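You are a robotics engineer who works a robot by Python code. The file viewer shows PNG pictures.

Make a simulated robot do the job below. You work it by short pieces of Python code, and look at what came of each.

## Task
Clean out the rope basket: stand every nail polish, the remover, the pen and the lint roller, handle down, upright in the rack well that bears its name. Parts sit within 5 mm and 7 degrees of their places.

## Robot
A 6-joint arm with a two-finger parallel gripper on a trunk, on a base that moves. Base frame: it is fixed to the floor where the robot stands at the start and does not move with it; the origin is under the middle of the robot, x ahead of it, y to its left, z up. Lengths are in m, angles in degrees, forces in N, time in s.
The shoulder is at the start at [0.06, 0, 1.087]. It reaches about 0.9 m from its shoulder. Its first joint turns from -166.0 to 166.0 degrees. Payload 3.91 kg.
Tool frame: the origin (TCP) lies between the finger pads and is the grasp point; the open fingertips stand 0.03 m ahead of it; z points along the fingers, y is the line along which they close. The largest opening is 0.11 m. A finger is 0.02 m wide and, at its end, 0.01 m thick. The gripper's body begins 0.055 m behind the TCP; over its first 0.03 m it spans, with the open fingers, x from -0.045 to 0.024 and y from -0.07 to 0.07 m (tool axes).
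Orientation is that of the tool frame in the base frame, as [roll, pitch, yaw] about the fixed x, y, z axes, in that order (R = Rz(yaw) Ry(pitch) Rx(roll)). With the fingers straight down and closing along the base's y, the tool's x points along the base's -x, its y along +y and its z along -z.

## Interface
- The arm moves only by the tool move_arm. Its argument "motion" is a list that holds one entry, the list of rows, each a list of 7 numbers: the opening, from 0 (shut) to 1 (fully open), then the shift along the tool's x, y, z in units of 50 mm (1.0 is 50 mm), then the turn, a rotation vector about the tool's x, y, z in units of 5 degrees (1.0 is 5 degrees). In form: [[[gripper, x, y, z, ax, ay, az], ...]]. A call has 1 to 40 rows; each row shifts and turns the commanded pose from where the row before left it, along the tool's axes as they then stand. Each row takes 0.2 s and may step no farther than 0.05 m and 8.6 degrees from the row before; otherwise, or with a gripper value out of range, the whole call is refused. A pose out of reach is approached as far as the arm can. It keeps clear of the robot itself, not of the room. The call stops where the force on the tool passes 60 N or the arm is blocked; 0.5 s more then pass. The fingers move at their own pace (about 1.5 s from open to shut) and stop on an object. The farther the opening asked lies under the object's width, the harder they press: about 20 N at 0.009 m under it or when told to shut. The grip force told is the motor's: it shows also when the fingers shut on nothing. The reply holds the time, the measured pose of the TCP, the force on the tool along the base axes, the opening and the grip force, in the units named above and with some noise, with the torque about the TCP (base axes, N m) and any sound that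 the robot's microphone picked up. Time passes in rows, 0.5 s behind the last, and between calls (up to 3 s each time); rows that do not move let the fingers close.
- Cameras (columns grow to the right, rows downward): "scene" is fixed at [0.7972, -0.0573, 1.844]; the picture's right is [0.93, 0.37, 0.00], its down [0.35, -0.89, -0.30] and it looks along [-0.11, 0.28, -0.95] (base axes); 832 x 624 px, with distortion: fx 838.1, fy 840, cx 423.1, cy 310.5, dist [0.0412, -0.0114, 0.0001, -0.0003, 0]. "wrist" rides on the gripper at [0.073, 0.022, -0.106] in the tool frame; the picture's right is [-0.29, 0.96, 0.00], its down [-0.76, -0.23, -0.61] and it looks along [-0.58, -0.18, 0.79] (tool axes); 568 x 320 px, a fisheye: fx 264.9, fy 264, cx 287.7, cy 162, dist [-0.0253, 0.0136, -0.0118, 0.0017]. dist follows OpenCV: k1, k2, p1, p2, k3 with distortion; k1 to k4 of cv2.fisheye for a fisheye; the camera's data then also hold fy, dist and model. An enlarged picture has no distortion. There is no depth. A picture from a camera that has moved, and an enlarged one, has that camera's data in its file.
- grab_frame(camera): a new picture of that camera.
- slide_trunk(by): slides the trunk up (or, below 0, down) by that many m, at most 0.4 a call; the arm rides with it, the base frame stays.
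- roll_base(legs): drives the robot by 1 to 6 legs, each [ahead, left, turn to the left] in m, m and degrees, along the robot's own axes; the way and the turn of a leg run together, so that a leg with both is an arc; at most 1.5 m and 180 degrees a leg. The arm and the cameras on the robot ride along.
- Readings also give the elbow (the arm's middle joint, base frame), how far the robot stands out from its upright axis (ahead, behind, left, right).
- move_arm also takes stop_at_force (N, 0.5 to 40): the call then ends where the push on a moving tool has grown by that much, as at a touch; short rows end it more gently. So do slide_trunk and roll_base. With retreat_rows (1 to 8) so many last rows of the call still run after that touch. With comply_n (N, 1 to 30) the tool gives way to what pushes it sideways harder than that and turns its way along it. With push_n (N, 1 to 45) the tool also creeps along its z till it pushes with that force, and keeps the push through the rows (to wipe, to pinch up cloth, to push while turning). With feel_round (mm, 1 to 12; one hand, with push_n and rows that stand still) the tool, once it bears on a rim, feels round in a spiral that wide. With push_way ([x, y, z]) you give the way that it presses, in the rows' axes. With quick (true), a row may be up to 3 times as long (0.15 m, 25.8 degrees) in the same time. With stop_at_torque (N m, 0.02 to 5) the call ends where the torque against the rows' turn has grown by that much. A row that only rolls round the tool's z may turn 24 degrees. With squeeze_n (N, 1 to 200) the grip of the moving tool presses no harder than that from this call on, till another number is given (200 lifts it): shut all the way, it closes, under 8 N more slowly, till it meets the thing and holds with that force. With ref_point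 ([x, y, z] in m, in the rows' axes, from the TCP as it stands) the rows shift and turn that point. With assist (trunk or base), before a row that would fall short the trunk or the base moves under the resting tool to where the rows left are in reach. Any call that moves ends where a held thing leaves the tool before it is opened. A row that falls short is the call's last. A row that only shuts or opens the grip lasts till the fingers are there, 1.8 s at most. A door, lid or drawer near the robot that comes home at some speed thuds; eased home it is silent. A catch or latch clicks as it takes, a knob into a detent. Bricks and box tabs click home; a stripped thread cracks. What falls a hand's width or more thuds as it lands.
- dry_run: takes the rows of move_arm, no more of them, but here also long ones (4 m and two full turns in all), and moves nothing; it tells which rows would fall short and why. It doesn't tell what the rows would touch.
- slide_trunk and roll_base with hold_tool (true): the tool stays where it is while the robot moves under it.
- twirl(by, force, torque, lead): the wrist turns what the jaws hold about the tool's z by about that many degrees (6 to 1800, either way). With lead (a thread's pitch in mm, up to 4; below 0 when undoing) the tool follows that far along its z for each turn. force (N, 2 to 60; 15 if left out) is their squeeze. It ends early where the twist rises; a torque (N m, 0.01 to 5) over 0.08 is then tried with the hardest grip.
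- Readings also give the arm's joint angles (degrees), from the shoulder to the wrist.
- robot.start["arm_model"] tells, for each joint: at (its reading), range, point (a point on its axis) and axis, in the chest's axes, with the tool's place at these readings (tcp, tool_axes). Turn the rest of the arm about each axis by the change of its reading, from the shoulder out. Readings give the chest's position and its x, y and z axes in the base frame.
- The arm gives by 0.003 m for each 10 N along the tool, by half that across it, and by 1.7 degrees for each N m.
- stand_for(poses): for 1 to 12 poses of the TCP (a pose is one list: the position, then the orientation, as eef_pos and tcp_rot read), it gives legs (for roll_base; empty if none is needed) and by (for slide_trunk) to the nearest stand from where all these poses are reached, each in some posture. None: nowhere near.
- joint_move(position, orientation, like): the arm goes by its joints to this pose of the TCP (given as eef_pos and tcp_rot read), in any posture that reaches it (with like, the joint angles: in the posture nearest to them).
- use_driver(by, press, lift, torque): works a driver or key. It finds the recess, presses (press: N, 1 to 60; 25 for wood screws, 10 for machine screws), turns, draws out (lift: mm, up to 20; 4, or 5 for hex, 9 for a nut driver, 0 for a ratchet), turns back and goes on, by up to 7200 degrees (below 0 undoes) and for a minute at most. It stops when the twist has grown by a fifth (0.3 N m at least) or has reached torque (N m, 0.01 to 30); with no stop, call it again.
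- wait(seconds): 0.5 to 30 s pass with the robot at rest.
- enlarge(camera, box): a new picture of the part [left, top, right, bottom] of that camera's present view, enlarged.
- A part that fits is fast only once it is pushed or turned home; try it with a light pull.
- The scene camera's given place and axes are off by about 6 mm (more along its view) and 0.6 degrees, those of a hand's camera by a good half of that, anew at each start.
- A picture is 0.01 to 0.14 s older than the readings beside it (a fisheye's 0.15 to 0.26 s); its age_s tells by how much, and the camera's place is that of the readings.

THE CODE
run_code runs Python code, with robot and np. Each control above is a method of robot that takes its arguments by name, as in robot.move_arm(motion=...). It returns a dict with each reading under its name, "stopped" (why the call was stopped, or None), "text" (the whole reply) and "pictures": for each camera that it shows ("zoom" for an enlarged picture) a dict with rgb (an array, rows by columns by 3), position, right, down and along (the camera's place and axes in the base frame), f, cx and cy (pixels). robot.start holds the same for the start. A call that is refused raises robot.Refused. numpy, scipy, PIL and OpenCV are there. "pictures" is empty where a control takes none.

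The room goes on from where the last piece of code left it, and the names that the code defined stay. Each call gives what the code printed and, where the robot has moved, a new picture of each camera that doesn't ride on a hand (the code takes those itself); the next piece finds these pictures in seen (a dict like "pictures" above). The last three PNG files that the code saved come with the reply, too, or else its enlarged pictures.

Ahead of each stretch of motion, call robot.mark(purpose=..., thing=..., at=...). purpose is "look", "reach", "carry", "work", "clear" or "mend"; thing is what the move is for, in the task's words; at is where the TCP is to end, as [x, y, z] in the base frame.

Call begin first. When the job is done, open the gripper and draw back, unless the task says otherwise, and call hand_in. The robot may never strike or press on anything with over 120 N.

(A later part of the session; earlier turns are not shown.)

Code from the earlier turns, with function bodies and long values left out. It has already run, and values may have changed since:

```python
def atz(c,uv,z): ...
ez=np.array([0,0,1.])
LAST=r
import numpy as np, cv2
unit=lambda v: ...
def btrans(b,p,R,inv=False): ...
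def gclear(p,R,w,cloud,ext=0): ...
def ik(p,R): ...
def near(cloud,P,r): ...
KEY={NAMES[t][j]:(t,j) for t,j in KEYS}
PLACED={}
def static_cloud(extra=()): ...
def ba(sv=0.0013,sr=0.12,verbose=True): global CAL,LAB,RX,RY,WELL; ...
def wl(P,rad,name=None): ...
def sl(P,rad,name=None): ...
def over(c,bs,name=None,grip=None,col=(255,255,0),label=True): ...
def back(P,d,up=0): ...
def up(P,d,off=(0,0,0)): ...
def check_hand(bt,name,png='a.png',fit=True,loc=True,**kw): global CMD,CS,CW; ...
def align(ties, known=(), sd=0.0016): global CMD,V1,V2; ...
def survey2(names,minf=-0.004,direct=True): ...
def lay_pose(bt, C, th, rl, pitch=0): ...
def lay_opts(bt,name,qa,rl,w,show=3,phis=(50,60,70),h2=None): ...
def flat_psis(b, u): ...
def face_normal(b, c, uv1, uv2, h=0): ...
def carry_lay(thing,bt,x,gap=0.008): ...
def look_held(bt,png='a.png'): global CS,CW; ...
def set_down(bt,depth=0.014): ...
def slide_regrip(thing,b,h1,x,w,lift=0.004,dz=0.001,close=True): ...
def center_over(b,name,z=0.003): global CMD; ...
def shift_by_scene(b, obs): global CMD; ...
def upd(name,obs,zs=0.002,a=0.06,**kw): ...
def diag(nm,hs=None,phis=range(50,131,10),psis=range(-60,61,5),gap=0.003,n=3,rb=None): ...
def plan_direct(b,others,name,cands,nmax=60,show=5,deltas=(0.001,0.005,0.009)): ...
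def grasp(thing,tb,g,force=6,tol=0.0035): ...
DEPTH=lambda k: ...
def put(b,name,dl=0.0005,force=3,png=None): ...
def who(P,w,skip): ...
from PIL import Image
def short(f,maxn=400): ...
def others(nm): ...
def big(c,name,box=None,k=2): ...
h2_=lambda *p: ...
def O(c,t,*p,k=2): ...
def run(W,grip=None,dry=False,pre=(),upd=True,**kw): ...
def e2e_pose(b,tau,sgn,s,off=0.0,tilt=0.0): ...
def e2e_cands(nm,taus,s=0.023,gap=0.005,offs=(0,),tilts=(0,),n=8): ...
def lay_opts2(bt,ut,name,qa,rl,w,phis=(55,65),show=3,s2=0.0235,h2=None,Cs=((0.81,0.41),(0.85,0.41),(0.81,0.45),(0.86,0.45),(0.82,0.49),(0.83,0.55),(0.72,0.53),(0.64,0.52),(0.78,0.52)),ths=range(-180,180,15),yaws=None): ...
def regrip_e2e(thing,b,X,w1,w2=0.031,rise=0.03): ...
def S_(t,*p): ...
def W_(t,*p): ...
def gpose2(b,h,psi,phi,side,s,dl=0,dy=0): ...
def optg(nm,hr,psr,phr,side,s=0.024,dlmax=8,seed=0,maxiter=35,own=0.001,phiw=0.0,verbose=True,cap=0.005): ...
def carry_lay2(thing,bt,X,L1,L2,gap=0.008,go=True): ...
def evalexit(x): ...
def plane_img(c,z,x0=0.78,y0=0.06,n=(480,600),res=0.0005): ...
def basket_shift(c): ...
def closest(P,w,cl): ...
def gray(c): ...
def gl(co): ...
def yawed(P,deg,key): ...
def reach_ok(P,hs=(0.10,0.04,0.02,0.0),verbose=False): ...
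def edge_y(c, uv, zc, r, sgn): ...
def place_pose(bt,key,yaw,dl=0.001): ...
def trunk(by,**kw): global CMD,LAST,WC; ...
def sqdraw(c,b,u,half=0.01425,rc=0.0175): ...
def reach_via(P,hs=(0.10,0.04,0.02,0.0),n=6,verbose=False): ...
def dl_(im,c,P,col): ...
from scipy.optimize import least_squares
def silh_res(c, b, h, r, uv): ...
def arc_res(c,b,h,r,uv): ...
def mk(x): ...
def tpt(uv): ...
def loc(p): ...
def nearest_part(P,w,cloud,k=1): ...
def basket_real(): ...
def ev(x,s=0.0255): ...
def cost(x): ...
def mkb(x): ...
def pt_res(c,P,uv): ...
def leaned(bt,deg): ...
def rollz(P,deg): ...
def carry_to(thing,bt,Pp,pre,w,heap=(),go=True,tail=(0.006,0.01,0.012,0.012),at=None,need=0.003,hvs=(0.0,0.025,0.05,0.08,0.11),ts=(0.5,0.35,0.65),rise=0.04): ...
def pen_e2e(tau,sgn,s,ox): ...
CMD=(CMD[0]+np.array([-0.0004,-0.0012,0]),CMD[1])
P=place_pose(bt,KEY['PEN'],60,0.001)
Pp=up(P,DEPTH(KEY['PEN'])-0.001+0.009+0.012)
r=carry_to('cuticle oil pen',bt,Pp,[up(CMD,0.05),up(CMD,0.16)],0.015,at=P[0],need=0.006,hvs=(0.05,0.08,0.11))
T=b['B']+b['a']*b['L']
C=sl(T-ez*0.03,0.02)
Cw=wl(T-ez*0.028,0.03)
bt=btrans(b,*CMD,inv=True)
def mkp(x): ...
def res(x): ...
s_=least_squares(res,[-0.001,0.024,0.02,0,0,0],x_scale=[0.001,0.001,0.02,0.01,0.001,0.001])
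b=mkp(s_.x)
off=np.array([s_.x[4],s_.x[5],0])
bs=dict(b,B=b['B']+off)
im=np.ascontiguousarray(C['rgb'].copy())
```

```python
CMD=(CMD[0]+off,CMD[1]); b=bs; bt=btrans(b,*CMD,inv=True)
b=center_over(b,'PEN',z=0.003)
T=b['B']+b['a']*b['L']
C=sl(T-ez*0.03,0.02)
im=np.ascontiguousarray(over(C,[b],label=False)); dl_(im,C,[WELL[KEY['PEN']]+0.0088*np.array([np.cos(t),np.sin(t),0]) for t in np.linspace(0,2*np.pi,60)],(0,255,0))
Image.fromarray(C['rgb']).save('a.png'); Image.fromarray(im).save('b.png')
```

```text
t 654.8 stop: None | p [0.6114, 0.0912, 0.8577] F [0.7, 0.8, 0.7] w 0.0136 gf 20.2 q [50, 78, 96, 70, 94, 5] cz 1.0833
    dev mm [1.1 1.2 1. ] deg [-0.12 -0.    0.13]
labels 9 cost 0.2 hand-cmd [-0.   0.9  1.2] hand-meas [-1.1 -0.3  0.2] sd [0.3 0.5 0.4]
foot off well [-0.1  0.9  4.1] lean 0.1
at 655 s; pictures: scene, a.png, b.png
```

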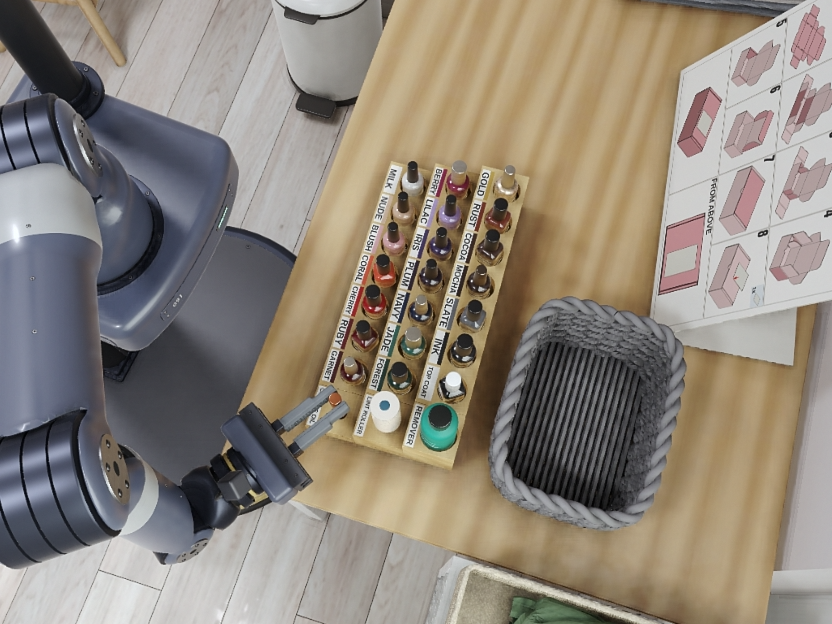

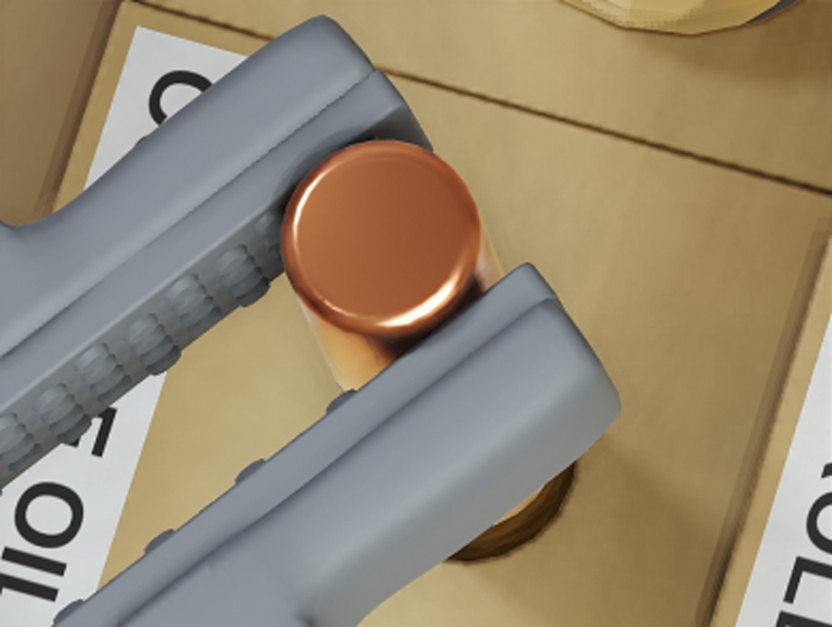

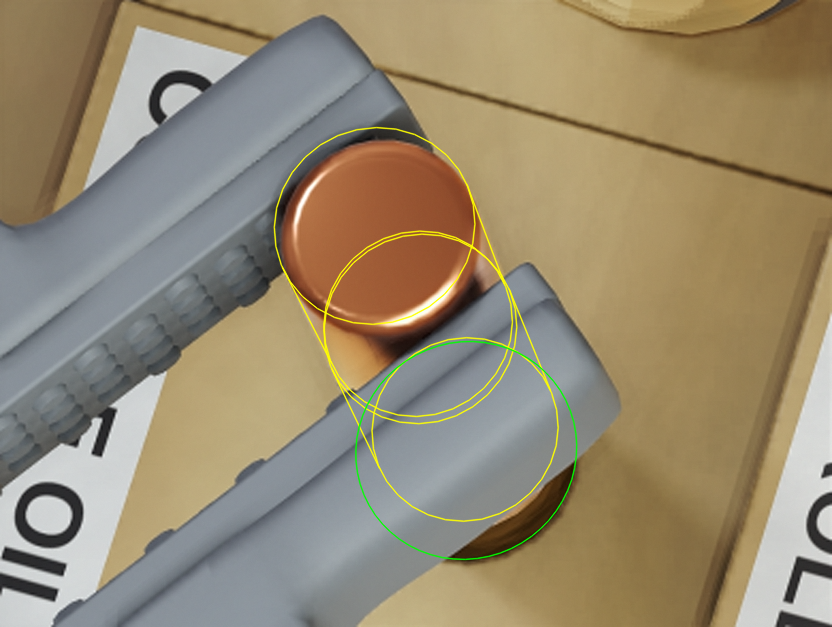

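```python
d=np.array([0.0007,-0.0006,0]); CMD=(CMD[0]+d,CMD[1]); b=dict(b); b['B']=b['B']+d
ok,bt=put(b,'PEN',dl=0.0003,png='a.png'); print(ok)
bw=btrans(bt,*CMD)
Cw=wl(bw['B']+ez*0.045,0.05); Image.fromarray(over(Cw,[bw],label=False)).save('b.png')
```

```text
t 656.7 stop: None | p [0.6109, 0.0916, 0.8301] F [0.0, -0.3, -0.3] w 0.0136 gf 19.9 q [50, 83, 93, 70, 93, 4] cz 1.0833
    dev mm [ 0.4  1.5 -1.3] deg [-0.01 -0.04  0.03]
foot [  0.    0.  -22.3]
True
at 657 s; pictures: scene, a.png, b.png
```

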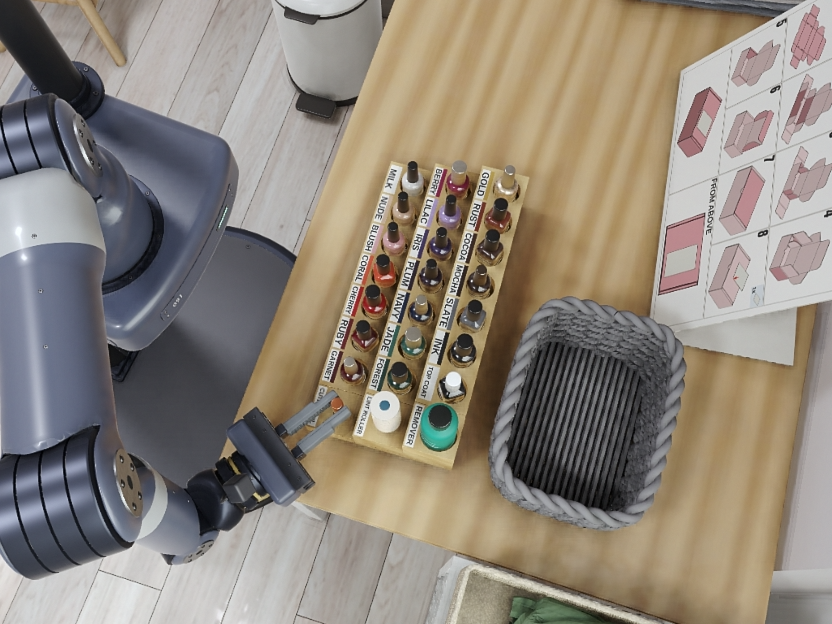

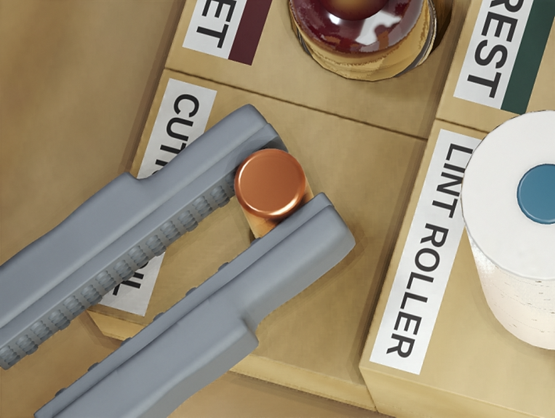

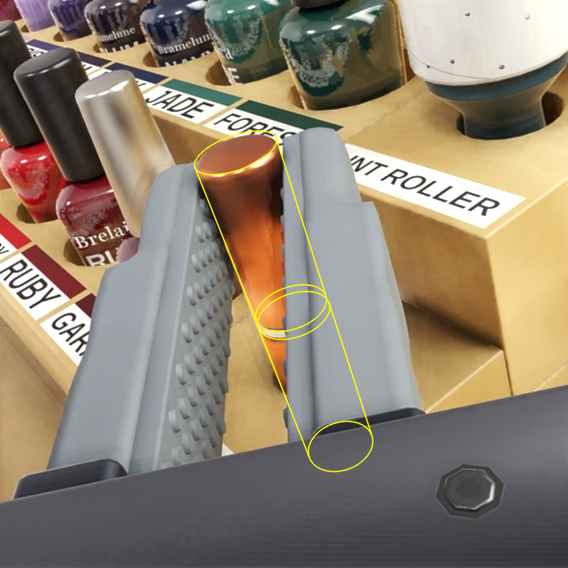

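```python
z0=LAST['eef_pos'][2]
run([up(CMD,-0.001),up(CMD,-0.002),up(CMD,-0.003),up(CMD,-0.004)],stop_at_force=1.8)
print((LAST['eef_pos'][2]-z0)*1e3)
```

```text
t 658.0 stop: stopped in row 4: the force on the tool changed by as much as was asked; the commanded pose now lies on the row's line, as far along as the tool got | p [0.6111, 0.0911, 0.8298] F [0.4, 0.0, 1.0] w 0.0136 gf 20.4 q [50, 83, 93, 70, 93, 4] cz 1.0832
    stopped in row 4: the force on the tool changed by as much as was asked; the commanded pose now lies on the row's line, as far along as the tool got
   !! dev mm [0.2 1.3 2.2] deg [-0.06  0.02 -0.03]
-0.29999999999996696
at 658 s; pictures: scene
```

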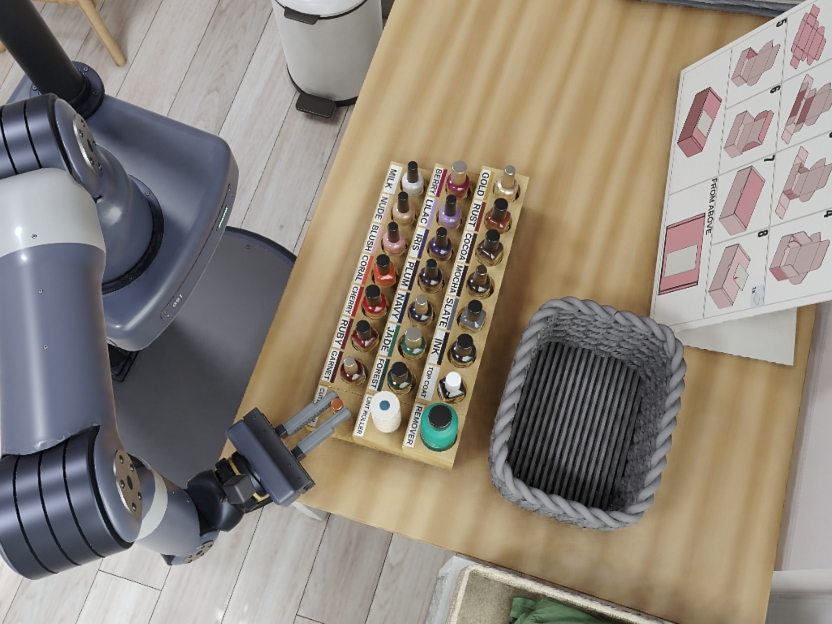

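```python
K1=up(back(CMD,0.025),0.008); K2=up(back(CMD,0.055),0.04); K3=up(back(CMD,0.075),0.085); K4=up(back(CMD,0.08),0.12)
W=[up(back(CMD,0.008),0.001),K1,K2,K3,K4]
env=static_cloud()
gw=[0.024,0.024,0.05,0.08,0.08]
print([np.round(np.array(gclear(*w_,x_,near(env,w_[0],0.35)))*1e3,1).tolist() for w_,x_ in zip(W,gw)],[np.round(ik(*w_)) for w_ in W[-1:]])
if run(W,dry=True):
    robot.mark(purpose='clear',thing='cuticle oil pen',at=K4[0].tolist())
    run(W,[x_/0.11 for x_ in gw],pre=(0.024/0.11,)*2)
Image.fromarray(robot.grab_frame(camera='wrist')['pictures']['wrist']['rgb']).resize((1136,640)).save('a.png')
R1=sl([0.665,0.385,0.84],0.105); R2=sl([0.68,0.185,0.84],0.115)
Image.fromarray(R1['rgb']).save('b.png'); Image.fromarray(R2['rgb']).save('c.png')
```

```text
[[4.2, 15.0], [12.6, 15.0], [15.0, 15.0], [15.0, 15.0], [15.0, 15.0]] [array([ 61.,  65.,  98.,  60., 101.,  15.])]
dry 5 every row is in reach
t 660.2 stop: None | p [0.5698, 0.0185, 0.9463] F [-0.1, -0.5, 0.2] w 0.0798 gf 0.1 q [61, 64, 98, 60, 101, 15] cz 1.0832
    dev mm [-1.4 -4.2 -0.6] deg [ 0.11 -0.27  0.04]
at 660 s; pictures: scene, a.png, b.png, c.png
```

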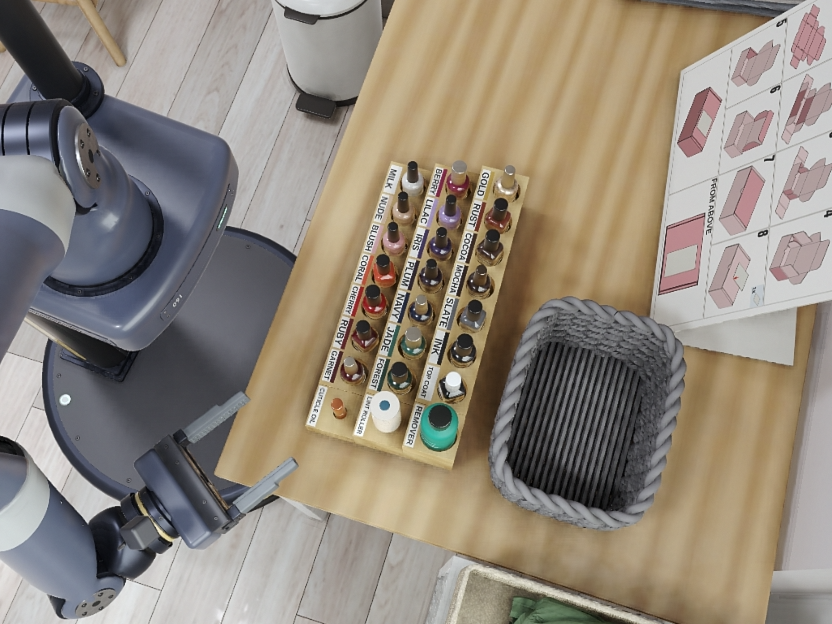

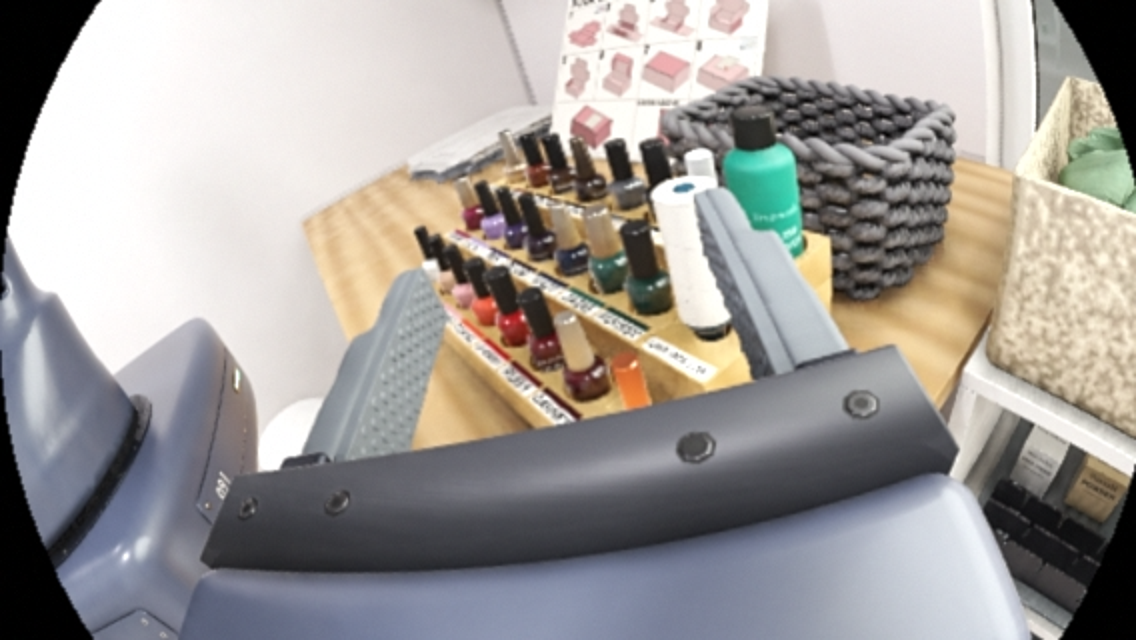

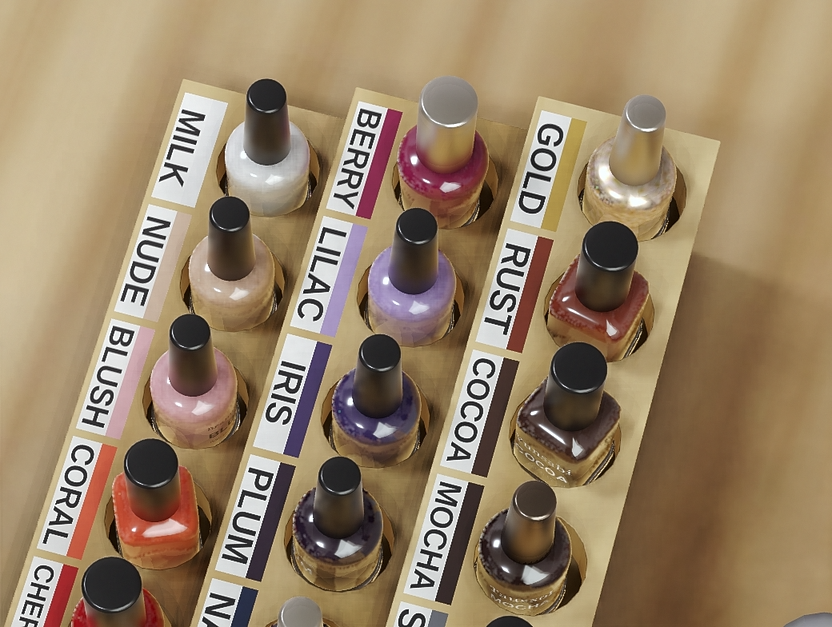

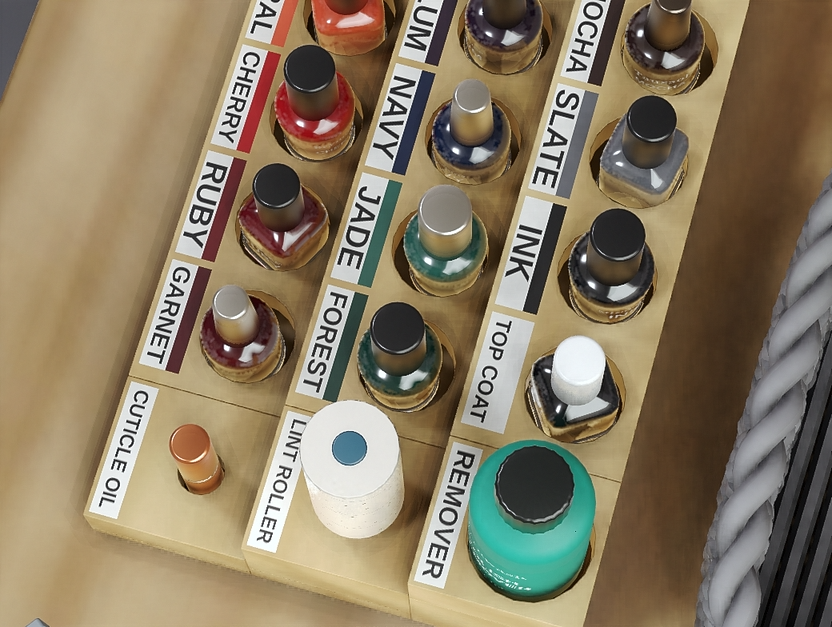

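```python
tops={'MILK':(R1,(267,96)),'NUDE':(R1,(229,214)),'BLUSH':(R1,(190,332)),'CORAL':(R1,(151,463)),'BERRY':(R1,(448,100)),'LILAC':(R1,(416,226)),'IRIS':(R1,(379,353)),'PLUM':(R1,(340,475)),'GOLD':(R1,(644,113)),'RUST':(R1,(610,246)),'COCOA':(R1,(579,367)),'MOCHA':(R1,(534,499)),
'CHERRY':(R2,(309,68)),'RUBY':(R2,(276,186)),'GARNET':(R2,(230,301)),'PEN':(R2,(190,443)),'NAVY':(R2,(472,96)),'JADE':(R2,(445,208)),'FOREST':(R2,(398,326)),'ROLLER':(R2,(349,448)),'SLATE':(R2,(652,119)),'INK':(R2,(617,233)),'TOPCOAT':(R2,(579,359)),'REMOVER':(R2,(534,483))}
for n,(c,uv) in tops.items():
    k=KEY[n]; L=PLACED[n]['L']; zt_=WELL[k][2]-DEPTH(k)+L
    p=atz(c,np.array(uv,float),zt_); d=(p-WELL[k])[:2]
    print('%-8s L %.0f top off axis %s  = %.1f deg if all lean'%(n,L*1e3,np.round(d*1e3,1),np.degrees(np.linalg.norm(d)/L)))
Zb=sl([0.905,0.21,0.80],0.13); Image.fromarray(Zb['rgb']).save('a.png')
Zw=wl([0.65,0.15,0.85],0.075); Image.fromarray(Zw['rgb']).resize((1136,1136)).save('b.png')
Zw2=wl([0.66,0.33,0.86],0.11); Image.fromarray(Zw2['rgb']).resize((1136,1136)).save('c.png')
```

```text
MILK     L 74 top off axis [ 0.6 -0.4]  = 0.6 deg if all lean
NUDE     L 75 top off axis [ 0.7 -1.1]  = 1.0 deg if all lean
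BLUSH    L 74 top off axis [-0.2  0.5]  = 0.4 deg if all lean
CORAL    L 75 top off axis [ 0.9 -1.9]  = 1.6 deg if all lean
BERRY    L 77 top off axis [-1.2 -1. ]  = 1.1 deg if all lean
LILAC    L 73 top off axis [0.  0.2]  = 0.2 deg if all lean
IRIS     L 76 top off axis [ 0.7 -1.9]  = 1.6 deg if all lean
PLUM     L 76 top off axis [-0.4  0.2]  = 0.3 deg if all lean
GOLD     L 76 top off axis [-1.1 -1.8]  = 1.6 deg if all lean
RUST     L 74 top off axis [-0.3 -2.9]  = 2.2 deg if all lean
COCOA    L 73 top off axis [0.  0.4]  = 0.3 deg if all lean
MOCHA    L 74 top off axis [-2.4 -0.8]  = 2.0 deg if all lean
CHERRY   L 74 top off axis [0.  0.6]  = 0.5 deg if all lean
RUBY     L 72 top off axis [ 1.4 -0.3]  = 1.1 deg if all lean
GARNET   L 76 top off axis [-1.3 -2.2]  = 1.9 deg if all lean
PEN      L 74 top off axis [ 0.9 -0. ]  = 0.7 deg if all lean
NAVY     L 78 top off axis [ 1.  -3.5]  = 2.7 deg if all lean
JADE     L 75 top off axis [ 2.5 -0. ]  = 1.9 deg if all lean
FOREST   L 79 top off axis [-1.  -1.8]  = 1.5 deg if all lean
ROLLER   L 129 top off axis [-1.1  0.9]  = 0.6 deg if all lean
SLATE    L 74 top off axis [ 2.3 -1.8]  = 2.3 deg if all lean
INK      L 76 top off axis [ 1.  -0.4]  = 0.8 deg if all lean
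TOPCOAT  L 78 top off axis [ 0.1 -2.1]  = 1.6 deg if all lean
REMOVER  L 118 top off axis [-1.3  0.8]  = 0.7 deg if all lean
at 660 s; pictures: a.png, b.png, c.png
```

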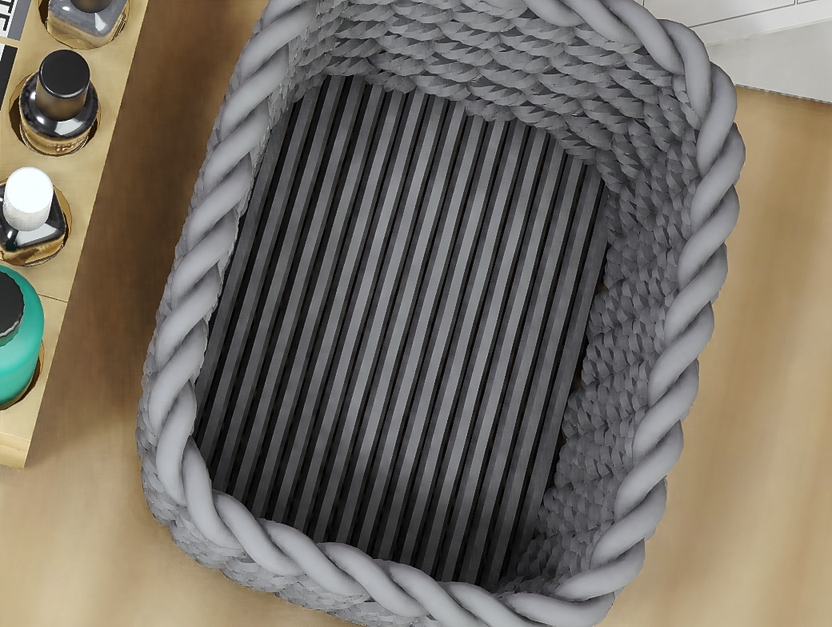

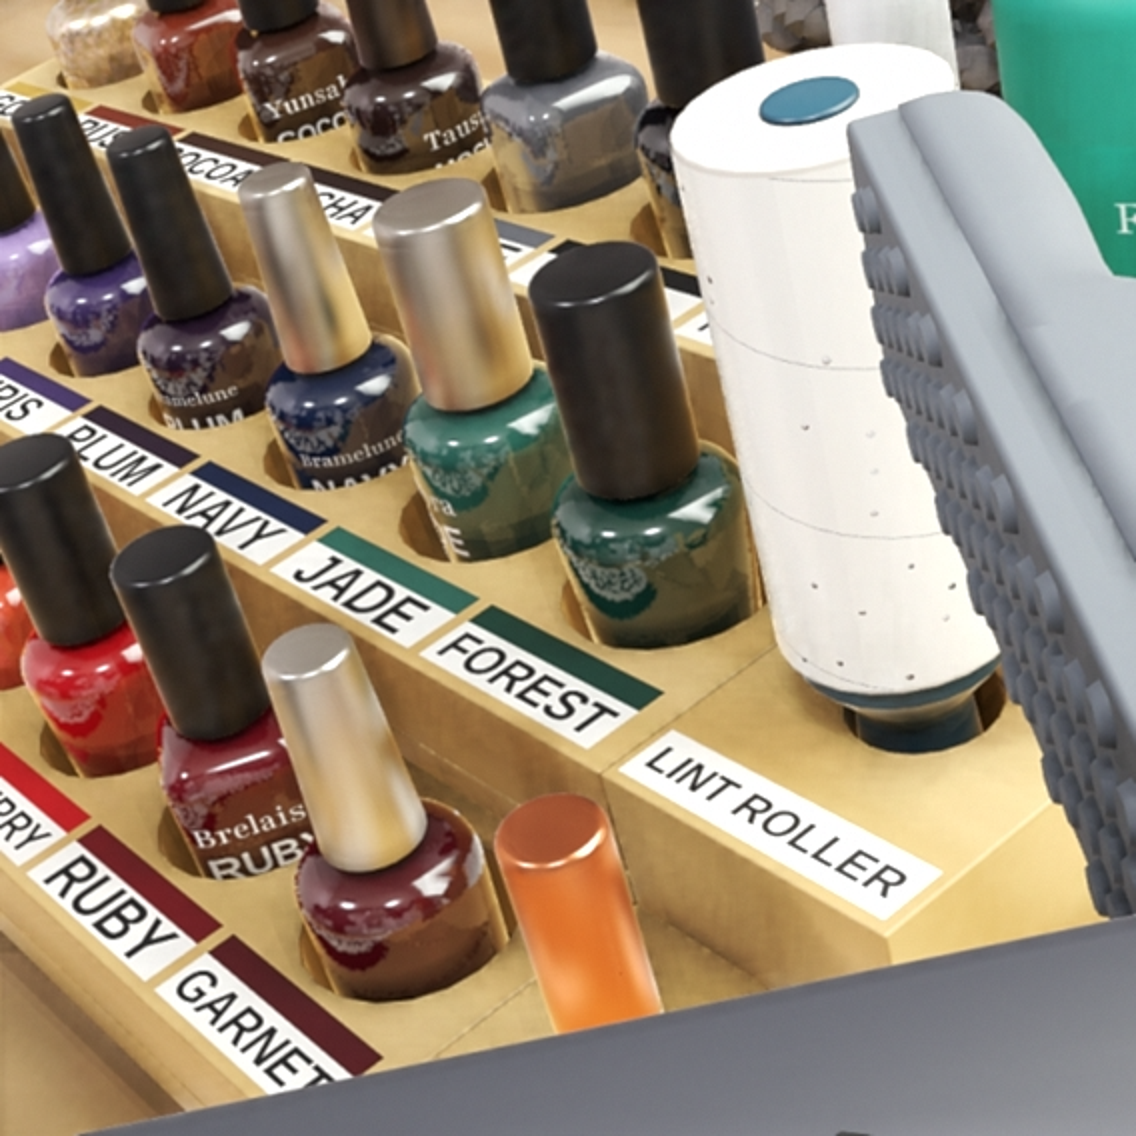

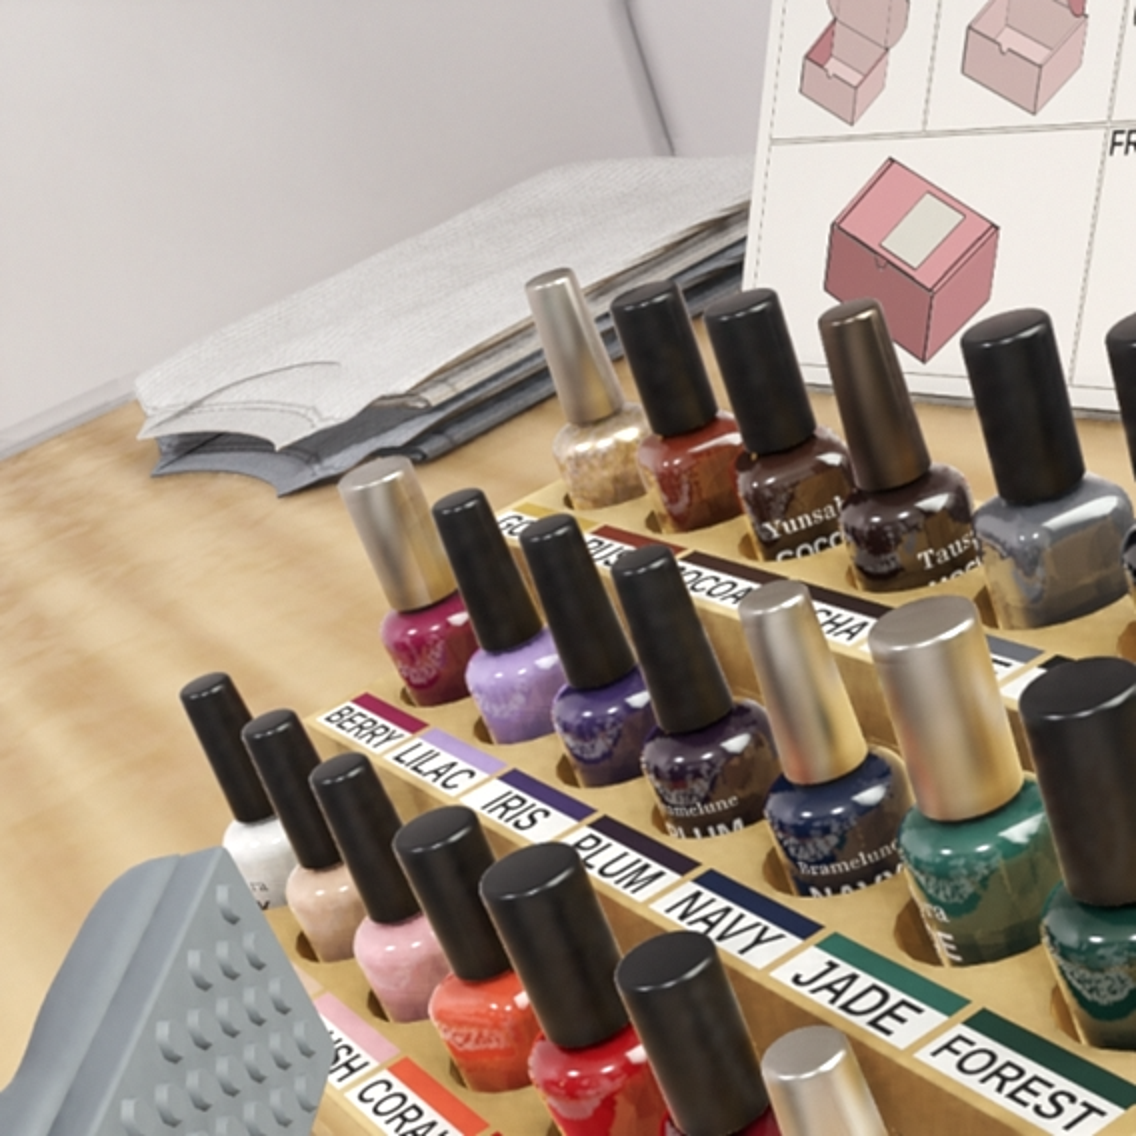

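```python
wt={'GOLD':(551,279),'RUST':(646,293),'COCOA':(742,302),'MOCHA':(850,313),'SLATE':(1006,328),'BERRY':(376,474),'LILAC':(461,502),'IRIS':(549,529),'PLUM':(643,561),'NAVY':(776,598),'JADE':(923,624),'MILK':(205,686),'NUDE':(269,724),'BLUSH':(340,772),'CORAL':(436,828),'CHERRY':(529,869),'RUBY':(664,960),'GARNET':(806,1052)}
wo={n:(Zw2,uv) for n,uv in wt.items()}; wo.update({'FOREST':(Zw,(592,275)),'PEN':(Zw,(552,828)),'ROLLER':(Zw,(810,100))})
def ray_(c,uv):
    o=np.array(c['position']); return o,unit(atz(c,np.array(uv,float),0.8)-o)
for n,(c,uv) in wo.items():
    A_=np.zeros((3,3)); y_=np.zeros(3)
    for o,d in (ray_(c,np.array(uv)/2),ray_(*tops[n])):
        Mx=np.eye(3)-np.outer(d,d); A_+=Mx; y_+=Mx@o
    p=np.linalg.solve(A_,y_); k=KEY[n]
    print('%-7s top above well bottom %.1f (L %.1f)'%(n,(p[2]-WELL[k][2]+DEPTH(k))*1e3,PLACED[n]['L']*1e3),end=' | ')
print(); print(basket_shift(sl((.8995,.2115,.885),0.16)))
Image.fromarray(wl([0.745,0.19,0.91],0.07)['rgb']).resize((852,852)).save('a.png')
```

```text
GOLD    top above well bottom 75.2 (L 76.2) | RUST    top above well bottom 73.6 (L 73.7) | COCOA   top above well bottom 73.5 (L 73.0) | MOCHA   top above well bottom 74.7 (L 73.7) | SLATE   top above well bottom 72.7 (L 73.8) | BERRY   top above well bottom 77.1 (L 77.1) | LILAC   top above well bottom 75.0 (L 72.7) | IRIS    top above well bottom 75.0 (L 76.0) | PLUM    top above well bottom 74.8 (L 75.6) | NAVY    top above well bottom 74.8 (L 77.9) | JADE    top above well bottom 76.6 (L 75.3) | MILK    top above well bottom 75.5 (L 73.7) | NUDE    top above well bottom 75.6 (L 75.2) | BLUSH   top above well bottom 74.6 (L 74.0) | CORAL   top above well bottom 73.7 (L 74.6) | CHERRY  top above well bottom 77.9 (L 73.9) | RUBY    top above well bottom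 73.9 (L 71.8) | GARNET  top above well bottom 75.8 (L 75.6) | FOREST  top above well bottom 76.6 (L 79.4) | PEN     top above well bottom 73.8 (L 74.3) | ROLLER  top above well bottom 132.0 (L 129.2) | 
(0.9724224424460857, array([ 0.004 , -0.0003]), np.float32(-0.018012552))
at 660 s; pictures: a.png
```

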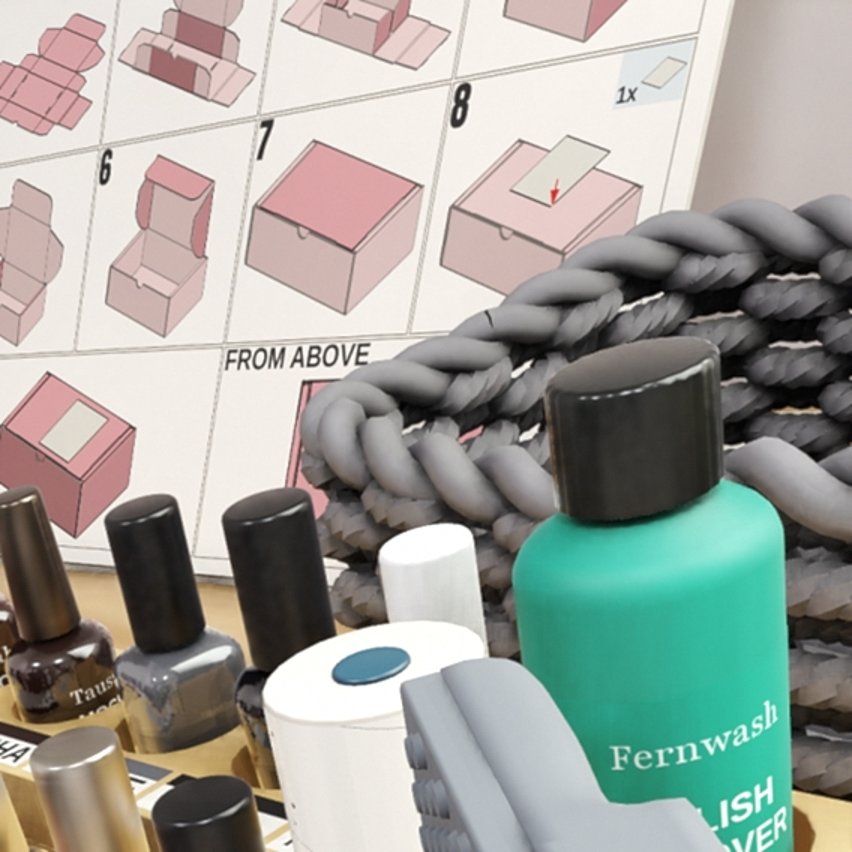

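Request:
hand_in()

```text
Handed in.
```

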